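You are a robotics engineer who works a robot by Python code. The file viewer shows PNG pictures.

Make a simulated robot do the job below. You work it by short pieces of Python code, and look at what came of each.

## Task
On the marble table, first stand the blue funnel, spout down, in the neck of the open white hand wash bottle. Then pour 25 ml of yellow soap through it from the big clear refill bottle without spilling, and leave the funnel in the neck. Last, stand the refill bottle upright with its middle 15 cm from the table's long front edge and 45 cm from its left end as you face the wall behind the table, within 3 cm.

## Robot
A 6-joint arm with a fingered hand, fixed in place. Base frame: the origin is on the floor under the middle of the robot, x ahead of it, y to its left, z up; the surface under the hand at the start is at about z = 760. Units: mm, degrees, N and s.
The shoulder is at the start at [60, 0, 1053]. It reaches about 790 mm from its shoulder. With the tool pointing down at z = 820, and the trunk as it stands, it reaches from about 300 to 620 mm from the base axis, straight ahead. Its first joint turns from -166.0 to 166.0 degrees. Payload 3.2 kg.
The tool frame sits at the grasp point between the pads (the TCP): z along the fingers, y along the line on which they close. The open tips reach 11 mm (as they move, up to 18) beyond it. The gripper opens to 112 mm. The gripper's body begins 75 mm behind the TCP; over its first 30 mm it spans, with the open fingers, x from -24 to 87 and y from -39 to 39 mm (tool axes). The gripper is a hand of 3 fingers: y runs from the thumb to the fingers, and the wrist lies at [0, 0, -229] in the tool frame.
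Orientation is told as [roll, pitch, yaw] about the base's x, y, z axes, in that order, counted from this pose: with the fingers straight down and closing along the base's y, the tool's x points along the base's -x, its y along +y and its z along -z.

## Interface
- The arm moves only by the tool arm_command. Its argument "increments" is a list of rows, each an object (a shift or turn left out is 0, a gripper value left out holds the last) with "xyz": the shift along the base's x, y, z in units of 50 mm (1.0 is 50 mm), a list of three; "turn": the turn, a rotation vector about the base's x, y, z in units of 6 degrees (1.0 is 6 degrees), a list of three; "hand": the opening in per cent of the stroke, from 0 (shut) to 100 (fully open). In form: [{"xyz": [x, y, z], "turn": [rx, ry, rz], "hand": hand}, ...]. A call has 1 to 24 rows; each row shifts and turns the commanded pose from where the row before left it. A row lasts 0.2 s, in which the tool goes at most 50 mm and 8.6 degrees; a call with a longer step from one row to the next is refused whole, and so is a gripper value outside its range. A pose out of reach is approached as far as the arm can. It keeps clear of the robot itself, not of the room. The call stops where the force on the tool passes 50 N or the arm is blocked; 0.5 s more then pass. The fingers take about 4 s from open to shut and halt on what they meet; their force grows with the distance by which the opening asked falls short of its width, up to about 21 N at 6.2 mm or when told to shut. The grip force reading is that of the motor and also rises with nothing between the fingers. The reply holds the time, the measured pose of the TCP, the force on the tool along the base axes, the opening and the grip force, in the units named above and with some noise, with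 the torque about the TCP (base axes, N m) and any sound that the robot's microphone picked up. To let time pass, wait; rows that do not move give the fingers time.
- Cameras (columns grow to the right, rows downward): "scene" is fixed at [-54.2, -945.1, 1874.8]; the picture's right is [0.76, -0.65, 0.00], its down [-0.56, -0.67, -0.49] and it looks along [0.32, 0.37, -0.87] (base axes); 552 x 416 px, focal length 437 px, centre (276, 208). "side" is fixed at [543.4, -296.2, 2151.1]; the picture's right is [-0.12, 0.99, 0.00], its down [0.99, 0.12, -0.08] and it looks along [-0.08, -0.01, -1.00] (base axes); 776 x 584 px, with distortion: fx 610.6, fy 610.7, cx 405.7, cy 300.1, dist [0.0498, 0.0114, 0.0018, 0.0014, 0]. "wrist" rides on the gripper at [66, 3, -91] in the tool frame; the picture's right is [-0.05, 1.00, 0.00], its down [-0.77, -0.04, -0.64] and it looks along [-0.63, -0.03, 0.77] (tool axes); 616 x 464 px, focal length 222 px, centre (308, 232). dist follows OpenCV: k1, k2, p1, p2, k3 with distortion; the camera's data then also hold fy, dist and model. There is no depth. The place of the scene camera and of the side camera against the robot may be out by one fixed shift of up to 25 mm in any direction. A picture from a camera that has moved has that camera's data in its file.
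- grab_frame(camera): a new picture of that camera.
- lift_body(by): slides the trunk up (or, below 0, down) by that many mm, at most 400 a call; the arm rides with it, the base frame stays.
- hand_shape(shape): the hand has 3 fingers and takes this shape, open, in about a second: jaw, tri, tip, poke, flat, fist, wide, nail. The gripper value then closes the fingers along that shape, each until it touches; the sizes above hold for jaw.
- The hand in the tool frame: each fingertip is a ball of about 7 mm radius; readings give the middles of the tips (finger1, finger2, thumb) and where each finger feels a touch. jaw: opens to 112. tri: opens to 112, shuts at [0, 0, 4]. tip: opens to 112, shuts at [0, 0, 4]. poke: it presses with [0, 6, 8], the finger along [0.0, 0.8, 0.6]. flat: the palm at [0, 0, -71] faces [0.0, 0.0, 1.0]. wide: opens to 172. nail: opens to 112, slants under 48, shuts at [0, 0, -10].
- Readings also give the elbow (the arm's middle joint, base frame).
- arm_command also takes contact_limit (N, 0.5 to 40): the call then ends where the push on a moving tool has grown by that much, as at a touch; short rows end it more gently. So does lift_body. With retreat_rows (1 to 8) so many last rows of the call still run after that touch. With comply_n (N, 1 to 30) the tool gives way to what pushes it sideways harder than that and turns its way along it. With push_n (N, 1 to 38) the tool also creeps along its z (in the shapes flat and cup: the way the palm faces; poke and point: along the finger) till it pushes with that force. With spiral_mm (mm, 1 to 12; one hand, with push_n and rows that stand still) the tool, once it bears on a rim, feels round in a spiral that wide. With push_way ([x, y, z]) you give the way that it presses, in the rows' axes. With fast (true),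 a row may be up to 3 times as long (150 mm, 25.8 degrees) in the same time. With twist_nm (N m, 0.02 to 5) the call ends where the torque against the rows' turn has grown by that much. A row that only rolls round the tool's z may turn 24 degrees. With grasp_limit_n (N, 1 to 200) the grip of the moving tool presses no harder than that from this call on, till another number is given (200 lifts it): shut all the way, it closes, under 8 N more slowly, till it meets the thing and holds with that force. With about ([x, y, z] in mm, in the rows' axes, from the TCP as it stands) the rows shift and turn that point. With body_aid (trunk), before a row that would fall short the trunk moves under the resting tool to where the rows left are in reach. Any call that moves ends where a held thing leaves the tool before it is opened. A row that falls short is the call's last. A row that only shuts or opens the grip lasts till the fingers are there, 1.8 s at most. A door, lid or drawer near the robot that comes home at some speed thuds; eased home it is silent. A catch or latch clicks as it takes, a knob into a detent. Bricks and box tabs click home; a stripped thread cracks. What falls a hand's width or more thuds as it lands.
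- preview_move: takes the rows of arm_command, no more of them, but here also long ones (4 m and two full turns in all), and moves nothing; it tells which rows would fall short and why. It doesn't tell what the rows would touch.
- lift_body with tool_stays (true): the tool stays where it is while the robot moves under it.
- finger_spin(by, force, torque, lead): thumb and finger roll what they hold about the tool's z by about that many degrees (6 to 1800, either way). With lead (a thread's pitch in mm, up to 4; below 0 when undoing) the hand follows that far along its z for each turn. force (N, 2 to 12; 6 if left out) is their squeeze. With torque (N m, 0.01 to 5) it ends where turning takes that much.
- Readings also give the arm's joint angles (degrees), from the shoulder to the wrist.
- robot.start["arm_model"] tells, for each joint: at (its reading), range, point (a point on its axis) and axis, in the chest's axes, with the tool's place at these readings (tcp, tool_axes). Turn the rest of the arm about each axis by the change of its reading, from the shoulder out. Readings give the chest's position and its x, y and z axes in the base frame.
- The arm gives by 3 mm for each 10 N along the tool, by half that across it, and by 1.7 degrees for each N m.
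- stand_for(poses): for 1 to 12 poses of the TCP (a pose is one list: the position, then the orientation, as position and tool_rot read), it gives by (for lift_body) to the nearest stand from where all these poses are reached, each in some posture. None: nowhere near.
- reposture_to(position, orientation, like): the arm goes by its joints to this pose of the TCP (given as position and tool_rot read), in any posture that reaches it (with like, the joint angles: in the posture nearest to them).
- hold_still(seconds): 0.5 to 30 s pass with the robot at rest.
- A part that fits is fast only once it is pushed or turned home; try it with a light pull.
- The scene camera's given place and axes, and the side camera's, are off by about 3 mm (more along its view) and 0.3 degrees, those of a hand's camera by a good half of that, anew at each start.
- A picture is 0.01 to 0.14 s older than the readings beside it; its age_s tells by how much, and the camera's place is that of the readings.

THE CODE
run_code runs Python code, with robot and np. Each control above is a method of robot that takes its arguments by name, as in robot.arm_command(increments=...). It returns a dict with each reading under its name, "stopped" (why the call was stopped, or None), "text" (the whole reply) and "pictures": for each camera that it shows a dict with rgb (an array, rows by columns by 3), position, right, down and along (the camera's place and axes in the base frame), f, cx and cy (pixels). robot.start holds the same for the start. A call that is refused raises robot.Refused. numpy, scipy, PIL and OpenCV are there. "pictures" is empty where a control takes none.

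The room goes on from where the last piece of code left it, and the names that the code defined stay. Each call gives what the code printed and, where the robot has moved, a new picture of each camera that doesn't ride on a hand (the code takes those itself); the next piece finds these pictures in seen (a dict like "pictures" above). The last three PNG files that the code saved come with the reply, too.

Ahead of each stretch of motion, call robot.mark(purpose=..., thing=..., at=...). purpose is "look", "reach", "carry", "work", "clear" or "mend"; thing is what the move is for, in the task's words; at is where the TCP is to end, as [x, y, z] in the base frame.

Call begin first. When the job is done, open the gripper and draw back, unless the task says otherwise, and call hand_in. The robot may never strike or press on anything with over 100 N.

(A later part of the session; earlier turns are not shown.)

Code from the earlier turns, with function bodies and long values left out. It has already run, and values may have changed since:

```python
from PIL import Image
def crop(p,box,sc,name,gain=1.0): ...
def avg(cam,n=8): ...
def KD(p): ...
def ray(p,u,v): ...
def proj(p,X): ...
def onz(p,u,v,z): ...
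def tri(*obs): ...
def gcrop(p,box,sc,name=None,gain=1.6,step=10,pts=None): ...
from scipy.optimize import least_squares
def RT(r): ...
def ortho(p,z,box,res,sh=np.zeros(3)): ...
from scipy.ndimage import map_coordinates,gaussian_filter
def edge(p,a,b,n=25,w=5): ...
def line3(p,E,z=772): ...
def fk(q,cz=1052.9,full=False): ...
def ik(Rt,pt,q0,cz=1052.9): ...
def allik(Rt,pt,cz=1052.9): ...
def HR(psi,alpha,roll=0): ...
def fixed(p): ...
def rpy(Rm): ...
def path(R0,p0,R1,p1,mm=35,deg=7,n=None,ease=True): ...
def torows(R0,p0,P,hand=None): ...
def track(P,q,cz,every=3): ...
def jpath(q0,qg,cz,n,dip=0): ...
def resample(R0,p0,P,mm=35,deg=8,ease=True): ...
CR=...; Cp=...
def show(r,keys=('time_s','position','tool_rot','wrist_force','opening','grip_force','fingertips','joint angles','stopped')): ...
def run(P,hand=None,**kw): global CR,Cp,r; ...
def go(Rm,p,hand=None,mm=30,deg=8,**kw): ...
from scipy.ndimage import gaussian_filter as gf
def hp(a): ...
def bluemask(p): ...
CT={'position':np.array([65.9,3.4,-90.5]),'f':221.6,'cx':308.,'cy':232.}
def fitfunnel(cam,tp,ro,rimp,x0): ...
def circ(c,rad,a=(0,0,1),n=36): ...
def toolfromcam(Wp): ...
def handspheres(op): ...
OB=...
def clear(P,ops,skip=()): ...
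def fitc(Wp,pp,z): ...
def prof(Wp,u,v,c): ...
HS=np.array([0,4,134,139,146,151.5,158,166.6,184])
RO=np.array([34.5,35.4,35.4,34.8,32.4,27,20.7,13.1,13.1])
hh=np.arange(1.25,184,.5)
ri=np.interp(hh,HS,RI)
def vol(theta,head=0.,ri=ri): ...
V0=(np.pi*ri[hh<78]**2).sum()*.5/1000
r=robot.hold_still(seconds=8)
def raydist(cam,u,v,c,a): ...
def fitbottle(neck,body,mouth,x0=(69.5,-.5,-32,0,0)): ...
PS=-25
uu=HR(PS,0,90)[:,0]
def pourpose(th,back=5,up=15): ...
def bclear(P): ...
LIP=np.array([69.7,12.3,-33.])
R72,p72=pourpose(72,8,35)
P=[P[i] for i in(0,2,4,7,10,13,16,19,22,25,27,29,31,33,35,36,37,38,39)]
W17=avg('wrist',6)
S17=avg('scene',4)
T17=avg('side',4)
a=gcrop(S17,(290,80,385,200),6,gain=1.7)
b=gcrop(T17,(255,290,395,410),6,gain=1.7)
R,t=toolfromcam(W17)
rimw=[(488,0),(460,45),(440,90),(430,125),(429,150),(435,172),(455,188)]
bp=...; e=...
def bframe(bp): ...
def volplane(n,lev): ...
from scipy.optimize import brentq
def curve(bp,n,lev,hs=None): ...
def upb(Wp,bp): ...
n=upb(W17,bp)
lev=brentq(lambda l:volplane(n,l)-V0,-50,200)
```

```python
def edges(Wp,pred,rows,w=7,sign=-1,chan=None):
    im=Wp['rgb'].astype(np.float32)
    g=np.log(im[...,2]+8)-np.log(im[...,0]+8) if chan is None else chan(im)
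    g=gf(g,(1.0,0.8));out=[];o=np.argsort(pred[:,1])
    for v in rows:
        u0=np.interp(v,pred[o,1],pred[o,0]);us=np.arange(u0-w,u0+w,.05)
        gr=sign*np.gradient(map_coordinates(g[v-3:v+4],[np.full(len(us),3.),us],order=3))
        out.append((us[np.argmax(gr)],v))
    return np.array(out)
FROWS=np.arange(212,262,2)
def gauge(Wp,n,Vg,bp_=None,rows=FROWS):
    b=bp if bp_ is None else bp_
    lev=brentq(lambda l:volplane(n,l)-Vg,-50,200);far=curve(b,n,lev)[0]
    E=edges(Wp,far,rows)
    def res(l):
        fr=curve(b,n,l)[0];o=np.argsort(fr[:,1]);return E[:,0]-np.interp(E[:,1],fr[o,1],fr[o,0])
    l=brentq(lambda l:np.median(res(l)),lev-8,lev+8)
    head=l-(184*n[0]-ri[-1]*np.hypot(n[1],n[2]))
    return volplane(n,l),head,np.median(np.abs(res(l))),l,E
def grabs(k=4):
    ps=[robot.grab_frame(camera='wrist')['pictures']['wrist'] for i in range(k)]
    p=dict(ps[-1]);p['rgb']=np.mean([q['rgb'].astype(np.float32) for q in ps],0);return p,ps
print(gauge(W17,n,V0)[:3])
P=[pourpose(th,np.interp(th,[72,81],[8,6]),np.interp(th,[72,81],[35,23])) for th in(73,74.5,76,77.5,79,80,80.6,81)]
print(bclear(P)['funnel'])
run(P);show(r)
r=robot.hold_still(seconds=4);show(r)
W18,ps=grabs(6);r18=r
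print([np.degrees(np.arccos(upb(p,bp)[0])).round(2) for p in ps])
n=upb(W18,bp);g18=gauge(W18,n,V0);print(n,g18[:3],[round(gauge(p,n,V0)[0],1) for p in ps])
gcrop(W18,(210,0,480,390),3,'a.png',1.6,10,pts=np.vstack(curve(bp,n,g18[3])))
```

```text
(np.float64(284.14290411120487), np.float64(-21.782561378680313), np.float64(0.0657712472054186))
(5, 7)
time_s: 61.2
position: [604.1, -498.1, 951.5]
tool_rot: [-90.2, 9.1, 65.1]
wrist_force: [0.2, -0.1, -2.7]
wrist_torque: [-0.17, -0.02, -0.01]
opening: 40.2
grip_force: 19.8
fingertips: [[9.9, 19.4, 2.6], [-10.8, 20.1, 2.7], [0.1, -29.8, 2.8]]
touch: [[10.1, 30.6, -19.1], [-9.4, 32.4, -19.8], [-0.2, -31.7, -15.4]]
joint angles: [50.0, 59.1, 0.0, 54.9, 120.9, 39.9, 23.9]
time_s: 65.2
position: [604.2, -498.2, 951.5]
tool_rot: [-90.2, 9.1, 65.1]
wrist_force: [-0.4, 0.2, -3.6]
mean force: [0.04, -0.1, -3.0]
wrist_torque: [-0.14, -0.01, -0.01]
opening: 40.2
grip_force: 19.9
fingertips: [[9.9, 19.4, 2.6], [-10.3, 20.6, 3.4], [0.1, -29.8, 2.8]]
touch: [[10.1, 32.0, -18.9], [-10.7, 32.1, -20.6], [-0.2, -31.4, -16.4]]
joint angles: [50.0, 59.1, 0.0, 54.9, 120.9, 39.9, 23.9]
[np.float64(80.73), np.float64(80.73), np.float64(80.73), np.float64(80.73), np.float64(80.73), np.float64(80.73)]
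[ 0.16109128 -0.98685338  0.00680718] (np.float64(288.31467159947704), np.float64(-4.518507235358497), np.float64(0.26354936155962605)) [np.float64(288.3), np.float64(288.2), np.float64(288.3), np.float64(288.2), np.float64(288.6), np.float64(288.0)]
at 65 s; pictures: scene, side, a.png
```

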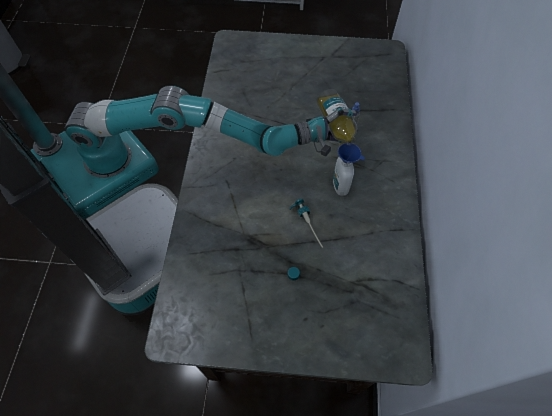

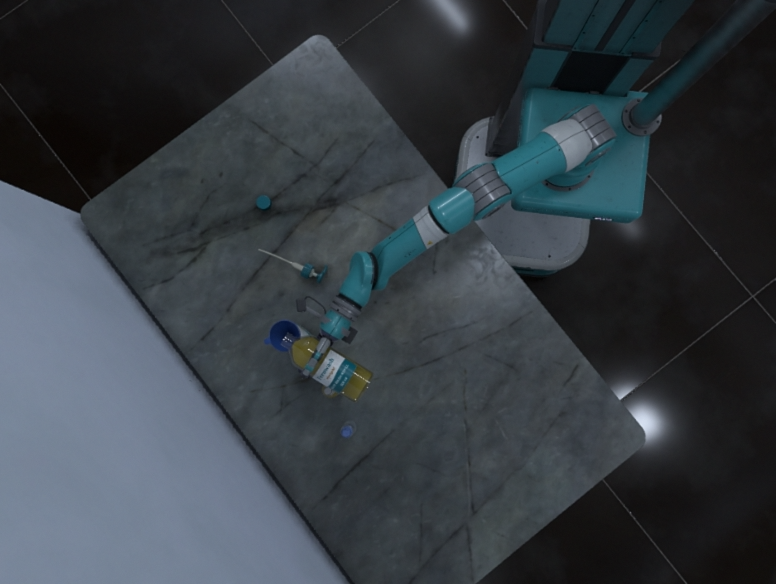

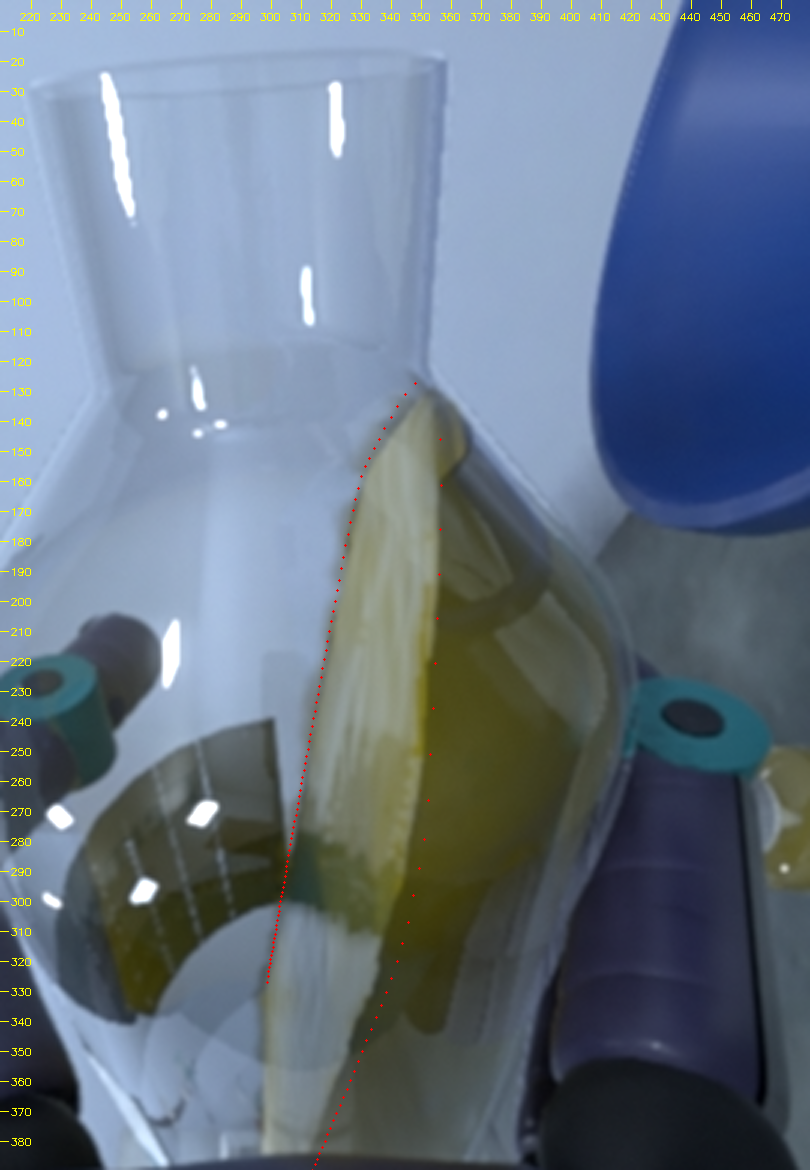

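```python
VREF=g18[0];TH=81.;LOG=[];Vg=VREF
n18=n.copy();th18=np.degrees(np.arccos(n18[0]))
def yellow(p,box):
    x0,y0,x1,y1=box;a=p['rgb'][y0:y1,x0:x1].astype(float);return int(((a[...,0]-a[...,2])>-8).sum())
def look():
    global Vg
    g=robot.grab_frame(camera='wrist');p=g['pictures']['wrist'];n=upb(p,bp)
    V,head,mad,l,E=gauge(p,n,Vg);Vg=V
    e=dict(t=r['time_s'],cmd=TH,th=np.degrees(np.arccos(n[0])),V=V,head=head,st=yellow(p,(365,0,430,70)),p=p)
    LOG.append(e);print(f"t {e['t']:.1f} cmd {TH:.2f} th {e['th']:.2f} out {VREF-V:.1f} head {head:.2f} mad {mad:.2f} stream {e['st']} nz {n[2]:.4f}")
    return e
def tilt(to,nrows=2):
    global TH
    run([pourpose(x,6,np.interp(x,[81,85],[23,21])) for x in np.linspace(TH,to,nrows+1)[1:]]);TH=to
for to,k in((82.5,4),(83.3,3),(83.9,3),(84.4,3),(84.9,3)):
    tilt(to,k);e=look()
    if e['st']>25 or VREF-e['V']>4:break
def sheet(L,name,box=(280,0,480,300),sc=1.6):
    Image.fromarray(np.hstack([gcrop(e['p'],box,sc,None,1.6,0) for e in L])).save(name)
sheet(LOG,'a.png')
```

```text
t 66.2 cmd 82.50 th 82.08 out 5.4 head -2.53 mad 0.34 stream 0 nz 0.0044
at 66 s; pictures: scene, side, a.png
```

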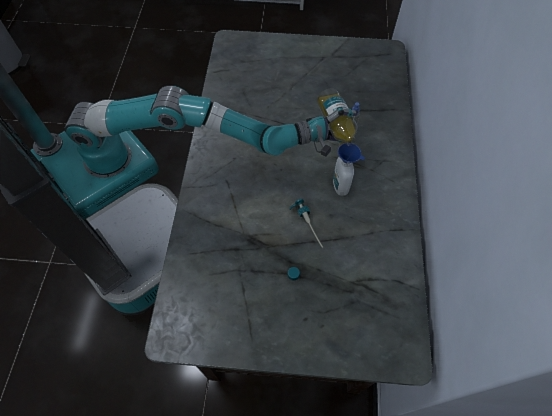

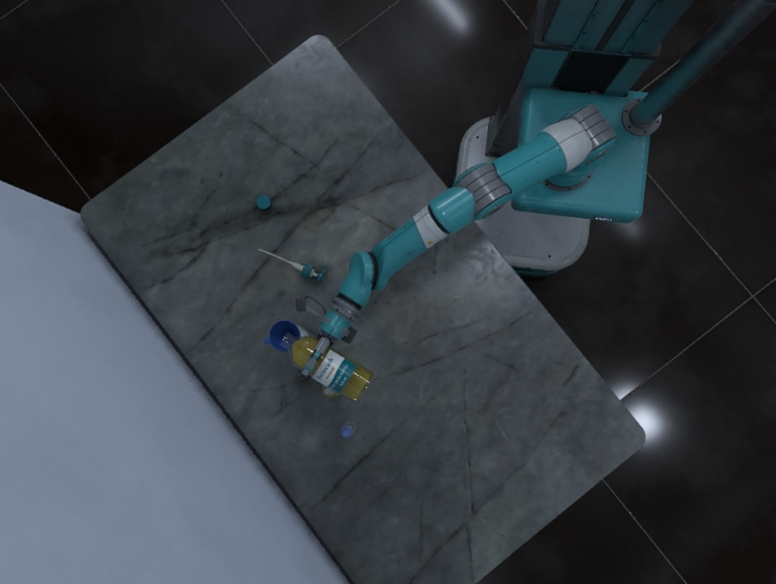

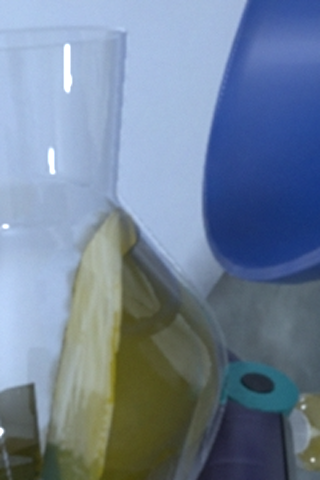

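```python
e=look()
W19,ps=grabs(6);n=upb(W19,bp);g=gauge(W19,n,V0);print(g[:3])
print((g[4][:,0]-g18[4][:,0]).round(2))
a=gcrop(W18,(280,90,400,390),3.5,None,1.8,20,pts=g18[4]);b=gcrop(LOG[0]['p'],(280,90,400,390),3.5,None,1.8,20);c=gcrop(W19,(280,90,400,390),3.5,None,1.8,20,pts=g[4])
Image.fromarray(np.hstack([a,b,c])).save('a.png')
```

```text
t 66.2 cmd 82.50 th 82.08 out 5.8 head -2.56 mad 0.35 stream 0 nz 0.0044
(np.float64(282.59151901921746), np.float64(-2.557605501708208), np.float64(0.31447612399659874))
[-0.02 -0.09 -0.06 -0.09 -0.11 -0.08 -0.16 -0.13 -0.11 -0.03 -0.06  0.17
 -0.01 -0.03 -0.06  0.07  0.09 -0.03 -0.01 -0.04 -0.01 -0.14 -0.17 -0.04
  0.03]
at 66 s; pictures: a.png
```

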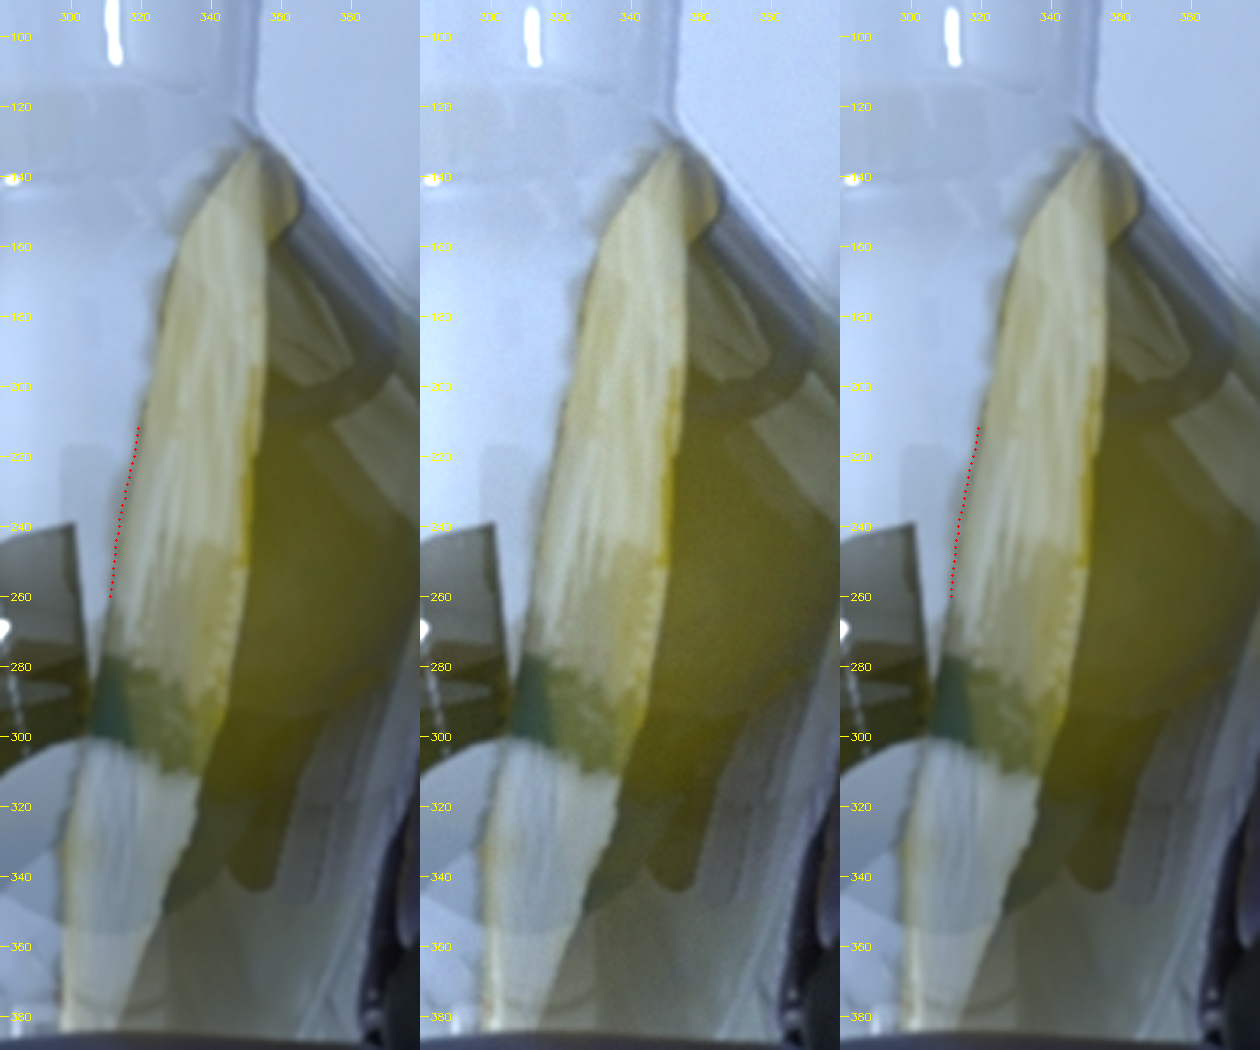

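```python
def hit(u,v,b):
    B,o=bframe(b);oo,d=ray(CT,u,v);oo=B.T@(oo-o);d=B.T@d
    k=np.arange(15,230,.1);X=oo+k[:,None]*d
    ins=(np.hypot(X[:,1],X[:,2])<np.interp(X[:,0],hh,ri))&(X[:,0]>1)&(X[:,0]<184)
    i=np.nonzero(ins)[0]
    return (X[i[0]],X[i[-1]]) if len(i) else (np.full(3,np.nan),)*2
FR2=np.r_[np.arange(166,264,2),np.arange(308,380,2)];NR2=np.arange(176,346,2)
def rfit(X):
    X=X[~np.isnan(X[:,0])]
    q=least_squares(lambda c:X[:,1]-c[0]-c[1]*(X[:,0]-75),[0,.15],loss='soft_l1',f_scale=.2)
    a,b=q.x;n=np.array([b,-1,0])/np.hypot(b,1);lev=n@[75,a,0]
    return volplane(n,lev),np.degrees(np.arccos(n[0])),np.median(np.abs(q.fun)),n,lev
PRED=[None,None]
def gauge2(Wp,b=None):
    b=bp if b is None else b
    Ef=edges(Wp,PRED[0],FR2,w=7)
    En=edges(Wp,PRED[1],NR2,w=12,chan=lambda im:np.log(im.sum(2)+20))
    f=rfit(np.array([hit(u,v,b)[1] for u,v in Ef]));nr=rfit(np.array([hit(u,v,b)[0] for u,v in En]))
    return f,nr,Ef,En
def setpred(n,lev):
    far,near=curve(bp,n,lev);B,o=bframe(bp)
    y0=(lev-n[0]*1)/n[1];bot=proj(CT,np.array([[1,y0,z] for z in np.linspace(30,-20,8)])@B.T+o)
    PRED[0]=np.vstack([far,bot]);PRED[1]=near
setpred(n18,g18[3])
for Wp in(W18,W19,LOG[0]['p']):
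    f,nr,Ef,En=gauge2(Wp);print(np.round(f[:3],2),np.round(nr[:3],2))
F0,N0,Ef,En=gauge2(W19)
gcrop(W19,(280,90,400,390),3.5,'a.png',1.8,20,pts=np.vstack([Ef,En]))
n=upb(W17,bp);setpred(n,brentq(lambda l:volplane(n,l)-V0,-50,200));f,nr,Ef,En=gauge2(W17);print('72',np.round(f[:3],2),np.round(nr[:3],2))
setpred(n18,g18[3])
```

```text
[2.8755e+02 8.0400e+01 1.9000e-01] [3.3825e+02 7.7520e+01 1.5000e-01]
[2.8749e+02 8.0460e+01 1.9000e-01] [3.3831e+02 7.7510e+01 1.6000e-01]
[2.8748e+02 8.0450e+01 2.0000e-01] [3.379e+02 7.755e+01 1.500e-01]
72 [2.8683e+02 7.1240e+01 1.9000e-01] [3.1204e+02 6.9470e+01 1.9000e-01]
at 66 s; pictures: a.png
```

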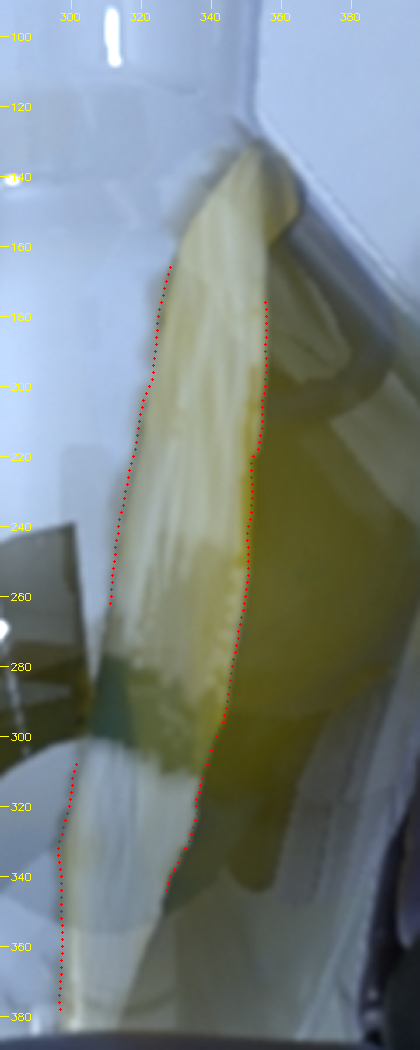

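```python
VREF=287.3
def look():
    g=robot.grab_frame(camera='wrist');p=g['pictures']['wrist'];n=upb(p,bp)
    Ef=edges(p,PRED[0],FR2,w=7);f=rfit(np.array([hit(u,v,bp)[1] for u,v in Ef]));setpred(f[3],f[4])
    V=f[0];th=np.degrees(np.arccos(n[0]));head=(V-vol(th))/10.9
    e=dict(t=r['time_s'],cmd=TH,th=th,V=V,head=head,st=yellow(p,(365,0,430,70)),p=p)
    LOG.append(e);print(f"t {e['t']:.1f} cmd {TH:.2f} th {th:.2f} seen {f[1]:.2f} out {VREF-V:.1f} head {head:.2f} mad {f[2]:.2f} stream {e['st']} F {r.get('mean force')}")
    return e
i0=len(LOG)
for to,k in((83.3,3),(83.9,3),(84.4,3),(84.9,3)):
    tilt(to,k);e=look()
    if e['st']>25 or VREF-e['V']>6:break
sheet(LOG[i0:],'a.png')
```

```text
t 67.4 cmd 83.30 th 83.10 seen 80.45 out -0.0 head -0.25 mad 0.18 stream 0 F None
t 68.4 cmd 83.90 th 83.80 seen 80.48 out 0.3 head 0.99 mad 0.22 stream 0 F None
t 69.6 cmd 84.40 th 84.35 seen 80.47 out 0.2 head 1.99 mad 0.20 stream 0 F None
t 70.2 cmd 84.90 th 84.39 seen 80.45 out -0.2 head 2.09 mad 0.20 stream 0 F None
at 70 s; pictures: scene, side, a.png
```

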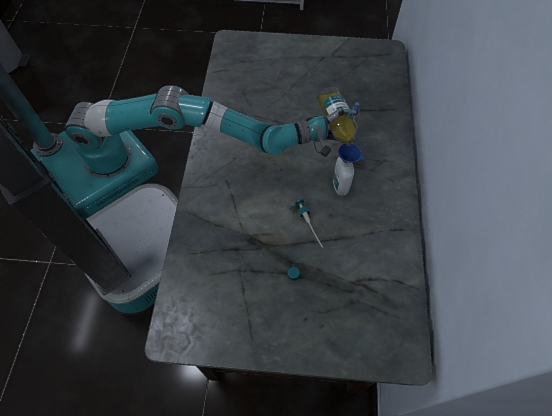

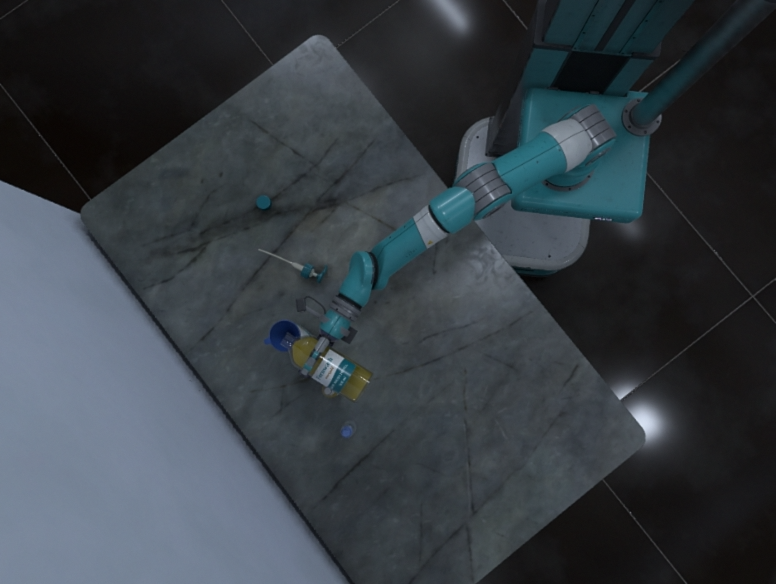

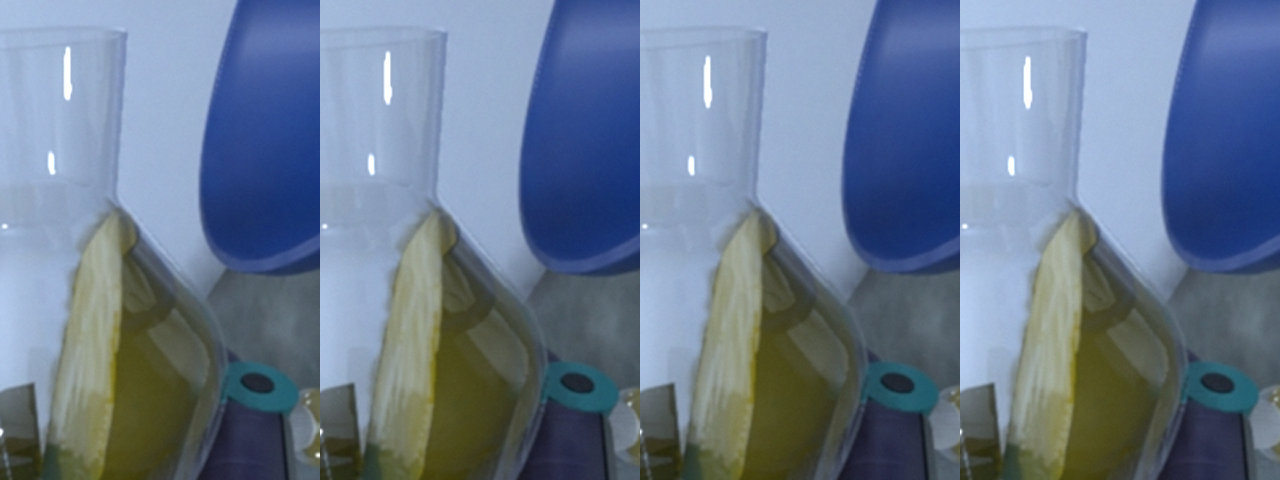

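```python
i0=len(LOG)
for k in range(2):
    r=robot.hold_still(seconds=1.5);e=look()
    if e['st']>25:break
show(r)
W20,ps=grabs(6)
a=gcrop(W19,(280,20,420,390),3,None,1.8,20);b=gcrop(W20,(280,20,420,390),3,None,1.8,20)
d=gcrop({'rgb':(W20['rgb']-W19['rgb'])*4+128},(280,20,420,390),3,None,1,20)
Image.fromarray(np.hstack([a,b,d])).save('a.png')
```

```text
t 71.7 cmd 84.90 th 84.39 seen 80.47 out 0.2 head 2.07 mad 0.22 stream 0 F [-0.05, -0.24, -2.97]
t 73.2 cmd 84.90 th 84.39 seen 80.45 out 0.0 head 2.08 mad 0.20 stream 0 F [0.05, 0.04, -3.04]
time_s: 73.2
position: [604.3, -496.7, 954.1]
tool_rot: [-89.9, 5.6, 65.1]
wrist_force: [0.1, -1.3, -3.9]
mean force: [0.05, 0.04, -3.04]
wrist_torque: [-0.14, -0.03, -0.01]
opening: 40.2
grip_force: 20.4
fingertips: [[9.9, 19.4, 2.6], [-10.3, 20.6, 3.4], [0.1, -29.8, 2.8]]
touch: [[10.4, 31.6, -18.5], [-9.8, 32.0, -19.9], [0.5, -31.8, -16.0]]
joint angles: [50.0, 58.9, 0.0, 54.7, 120.3, 39.3, 28.5]
at 73 s; pictures: scene, side, a.png
```

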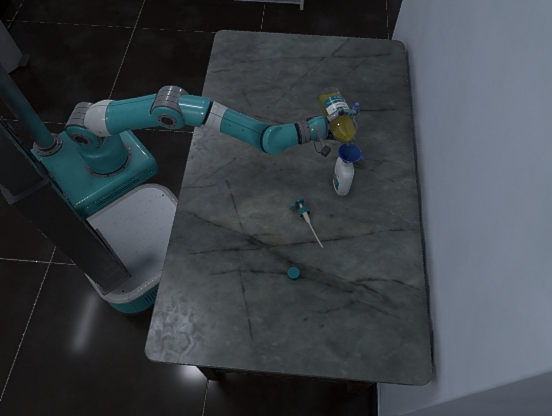

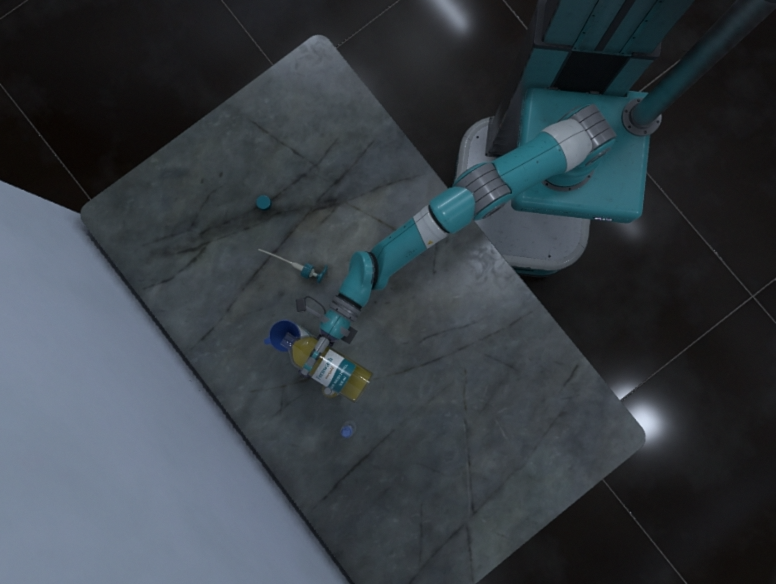

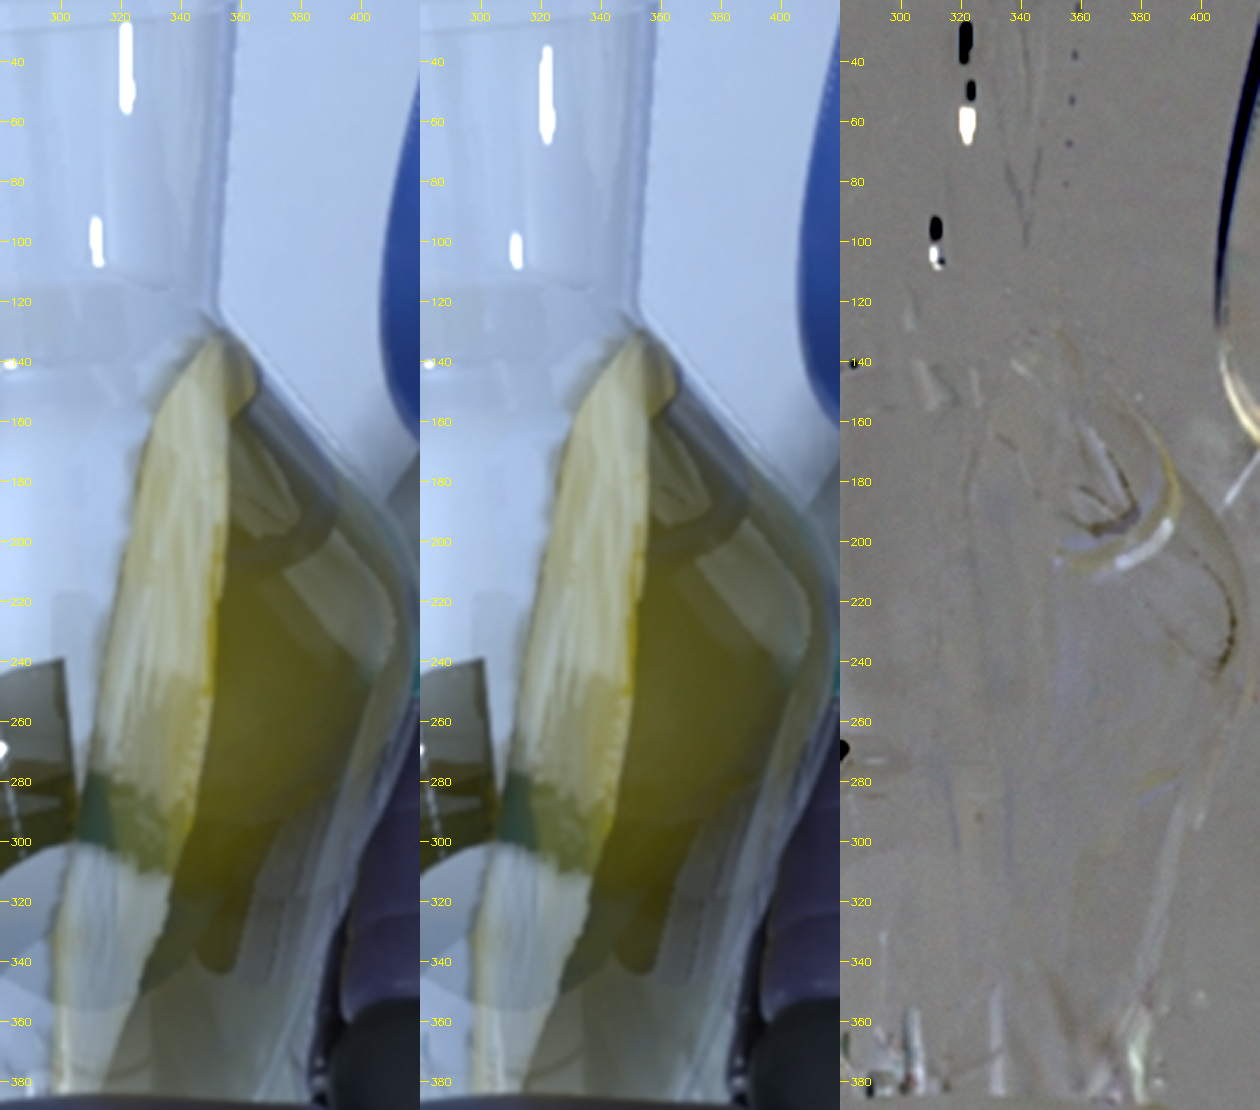

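```python
import time
i0=len(LOG);t0=time.time()
def tiltback(to=80.):
    global TH
    run([pourpose(x,6,np.interp(x,[72,81,85],[35,23,21])) for x in np.linspace(TH,to,4)[1:]]);TH=to
awake=False
for k in range(5):
    tilt(TH+0.8,2);e=look()
    if np.abs(e['p']['rgb'][60:200,325:360]-W20['rgb'][60:200,325:360]).mean()>4: awake=True;break
if awake:
    for k in range(5):
        r=robot.hold_still(seconds=0.5);e=look()
        if VREF-e['V']>13: tiltback();e=look();break
    else:
        rate=(LOG[-3]['V']-e['V'])/(e['t']-LOG[-3]['t'])
        if VREF-e['V']+4*rate>18: tiltback();e=look()
print(awake,time.time()-t0)
L=LOG[i0:];sheet(L[:4],'a.png',(280,0,480,385))
if len(L)>4:sheet(L[-4:],'b.png',(280,0,480,385))
```

```text
t 73.9 cmd 85.70 th 85.44 seen 80.49 out 0.4 head 3.95 mad 0.19 stream 0 F None
t 74.4 cmd 85.70 th 85.44 seen 80.47 out 0.4 head 3.96 mad 0.18 stream 0 F [0.03, 0.06, -3.2]
t 74.9 cmd 85.70 th 85.44 seen 80.49 out 0.3 head 3.96 mad 0.18 stream 0 F [0.19, -0.31, -2.77]
t 75.4 cmd 85.70 th 85.44 seen 80.49 out 0.5 head 3.94 mad 0.19 stream 0 F [-0.04, 0.13, -2.84]
t 75.9 cmd 85.70 th 85.44 seen 80.49 out 0.4 head 3.95 mad 0.19 stream 0 F [-0.25, 0.25, -2.64]
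t 76.4 cmd 85.70 th 85.44 seen 80.50 out 0.6 head 3.93 mad 0.19 stream 0 F [-0.33, -0.31, -2.92]
True 10.473941087722778
at 76 s; pictures: scene, side, a.png, b.png
```

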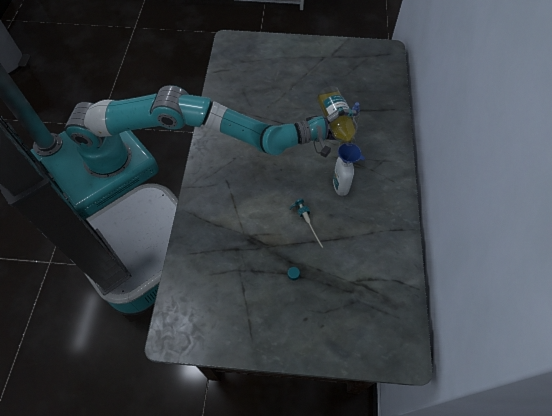

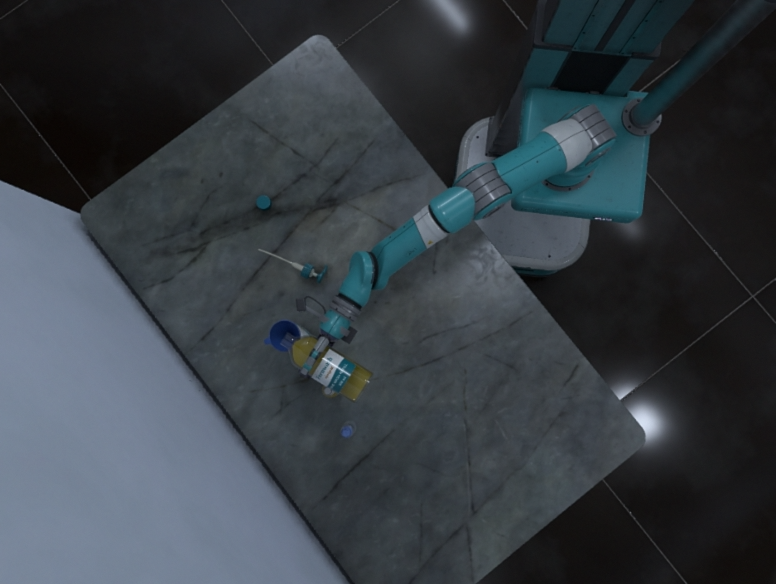

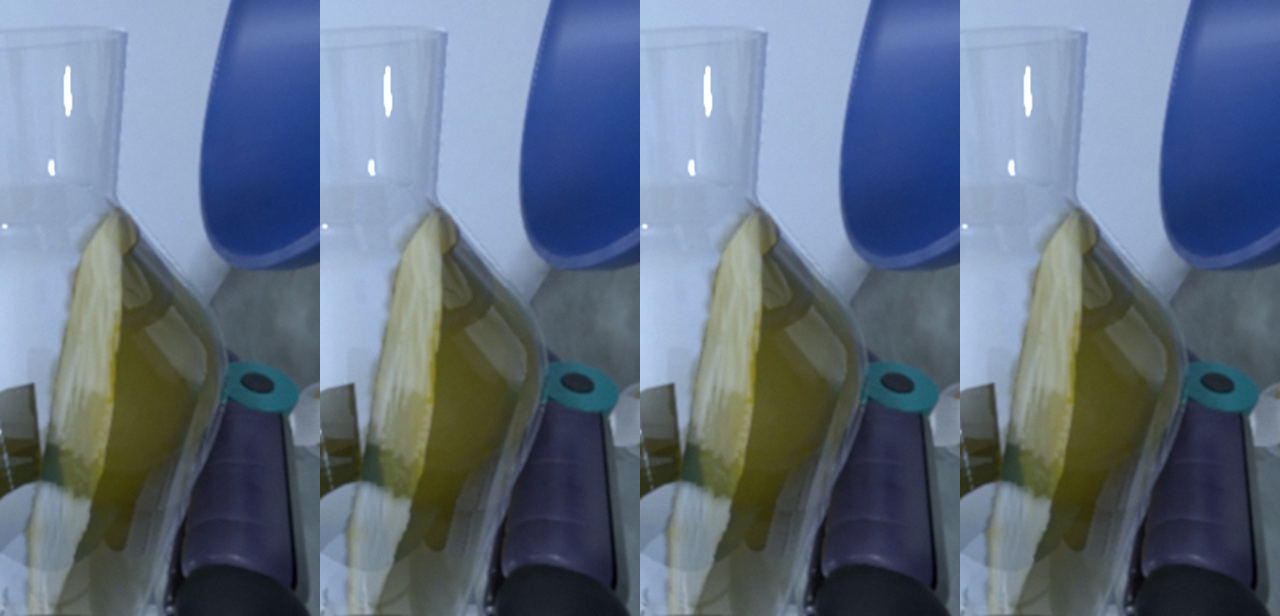

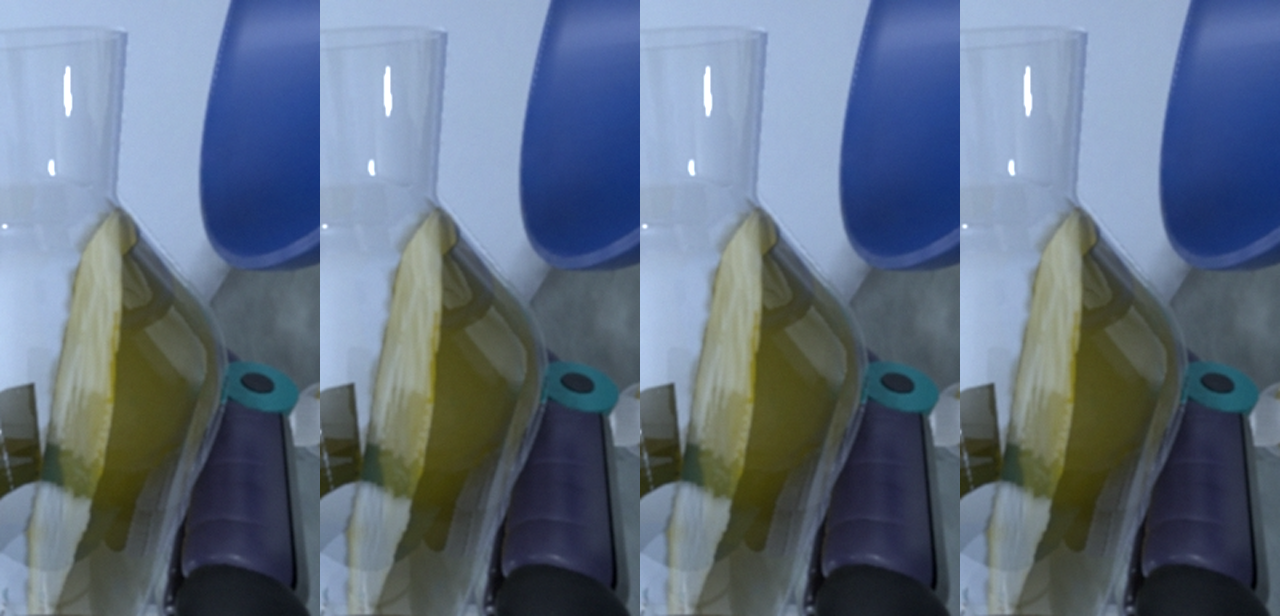

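```python
def look():
    g=robot.grab_frame(camera='wrist');p=g['pictures']['wrist'];n=upb(p,bp)
    Ef=edges(p,PRED[0],FR2,w=8);f=rfit(np.array([hit(u,v,bp)[1] for u,v in Ef]));setpred(f[3],f[4])
    V=f[0];th=np.degrees(np.arccos(n[0]));head=(V-vol(th))/10.9
    e=dict(t=r['time_s'],cmd=TH,th=th,seen=f[1],V=V,head=head,st=yellow(p,(365,0,430,70)),nk=yellow(p,(300,30,355,115)),p=p,E=Ef)
    LOG.append(e);print(f"t {e['t']:.1f} cmd {TH:.2f} th {th:.2f} seen {f[1]:.2f} out {VREF-V:.1f} head {head:.2f} mad {f[2]:.2f} neck {e['nk']} stream {e['st']} F {r.get('mean force')}")
    return e
i0=len(LOG);t0=time.time();awake=False
try:
  for k in range(3):
    tilt(TH+0.8,1);e=look()
    if e['seen']>81.0 or e['nk']>50: awake=True;break
  if awake:
    for k in range(4):
        r=robot.hold_still(seconds=0.5);e=look()
        if VREF-e['V']>13: tiltback();e=look();break
    else:
        rate=(LOG[-3]['V']-e['V'])/(e['t']-LOG[-3]['t'])
        if VREF-e['V']+4*rate>18: tiltback();e=look()
except Exception as ex:
    print('ERR',ex);tiltback()
print(awake,time.time()-t0)
L=LOG[i0:];sheet(L[:4],'a.png',(280,0,480,385))
if len(L)>4:sheet(L[-4:],'b.png',(280,0,480,385))
```

```text
t 76.9 cmd 86.50 th 86.36 seen 80.49 out -0.1 head 5.65 mad 0.21 neck 0 stream 0 F None
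t 77.3 cmd 87.30 th 87.30 seen 81.75 out -14.6 head 8.66 mad 0.95 neck 840 stream 0 F None
t 78.0 cmd 87.30 th 87.31 seen 83.71 out 16.8 head 5.80 mad 1.24 neck 2409 stream 1460 F [-0.35, 0.03, -2.86]
t 79.2 cmd 80.00 th 79.95 seen 79.82 out 7.4 head -6.57 mad 0.30 neck 2419 stream 37 F None
True 21.791171312332153
at 79 s; pictures: scene, side, a.png
```

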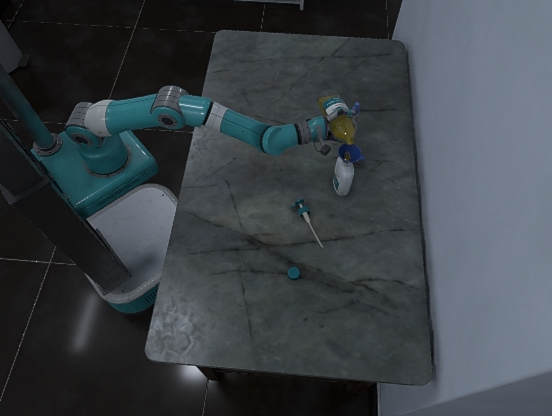

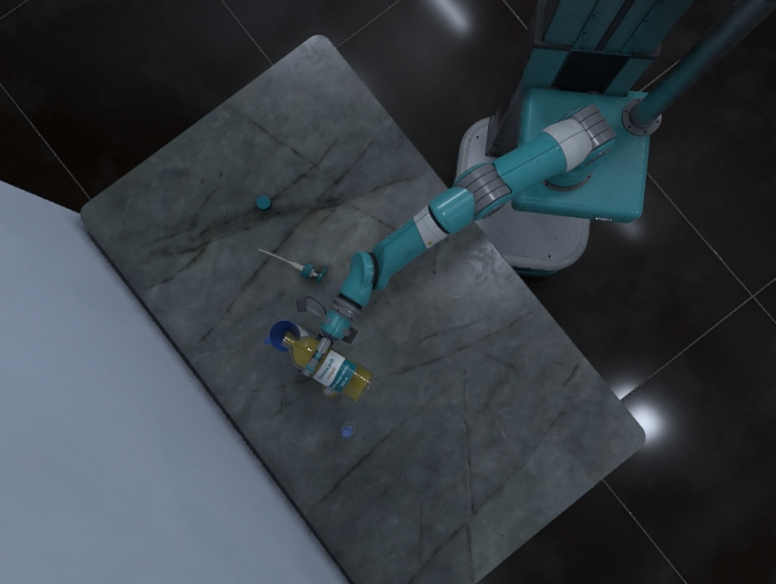

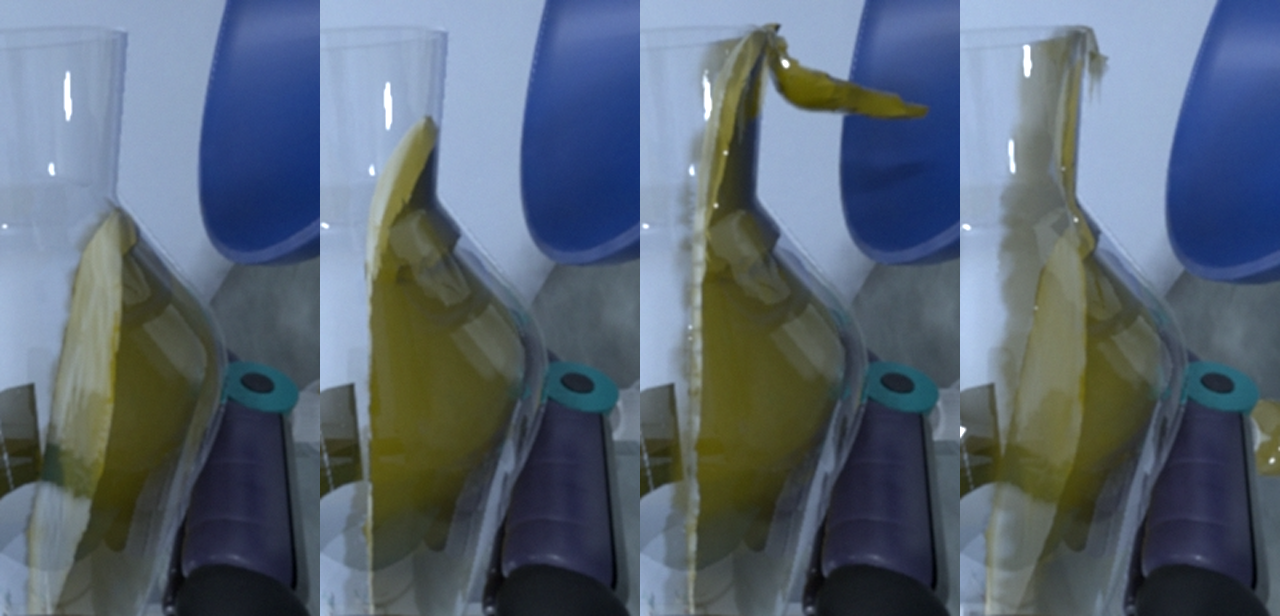

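```python
t0=time.time()
W21,ps=grabs(3);S21=avg('scene',3);T21=avg('side',3);print(time.time()-t0)
e=look()
a=gcrop(W20,(280,0,400,390),3,None,1.8,20);b=gcrop(W21,(280,0,400,390),3,None,1.8,20,pts=e['E']);c=gcrop(LOG[-3]['p'],(280,0,480,390),3,None,1.8,20,pts=LOG[-3]['E'])
Image.fromarray(np.hstack([a,b,c])).save('a.png')
a=gcrop(S21,(315,115,375,200),10,gain=1.7);b=gcrop(T21,(255,295,340,380),10,gain=1.7)
Image.fromarray(np.hstack([a,b])).save('b.png')
```

```text
18.049355268478394
t 79.2 cmd 80.00 th 79.98 seen 79.58 out 3.1 head -6.12 mad 0.19 neck 1984 stream 64 F None
at 81 s; pictures: a.png, b.png
```

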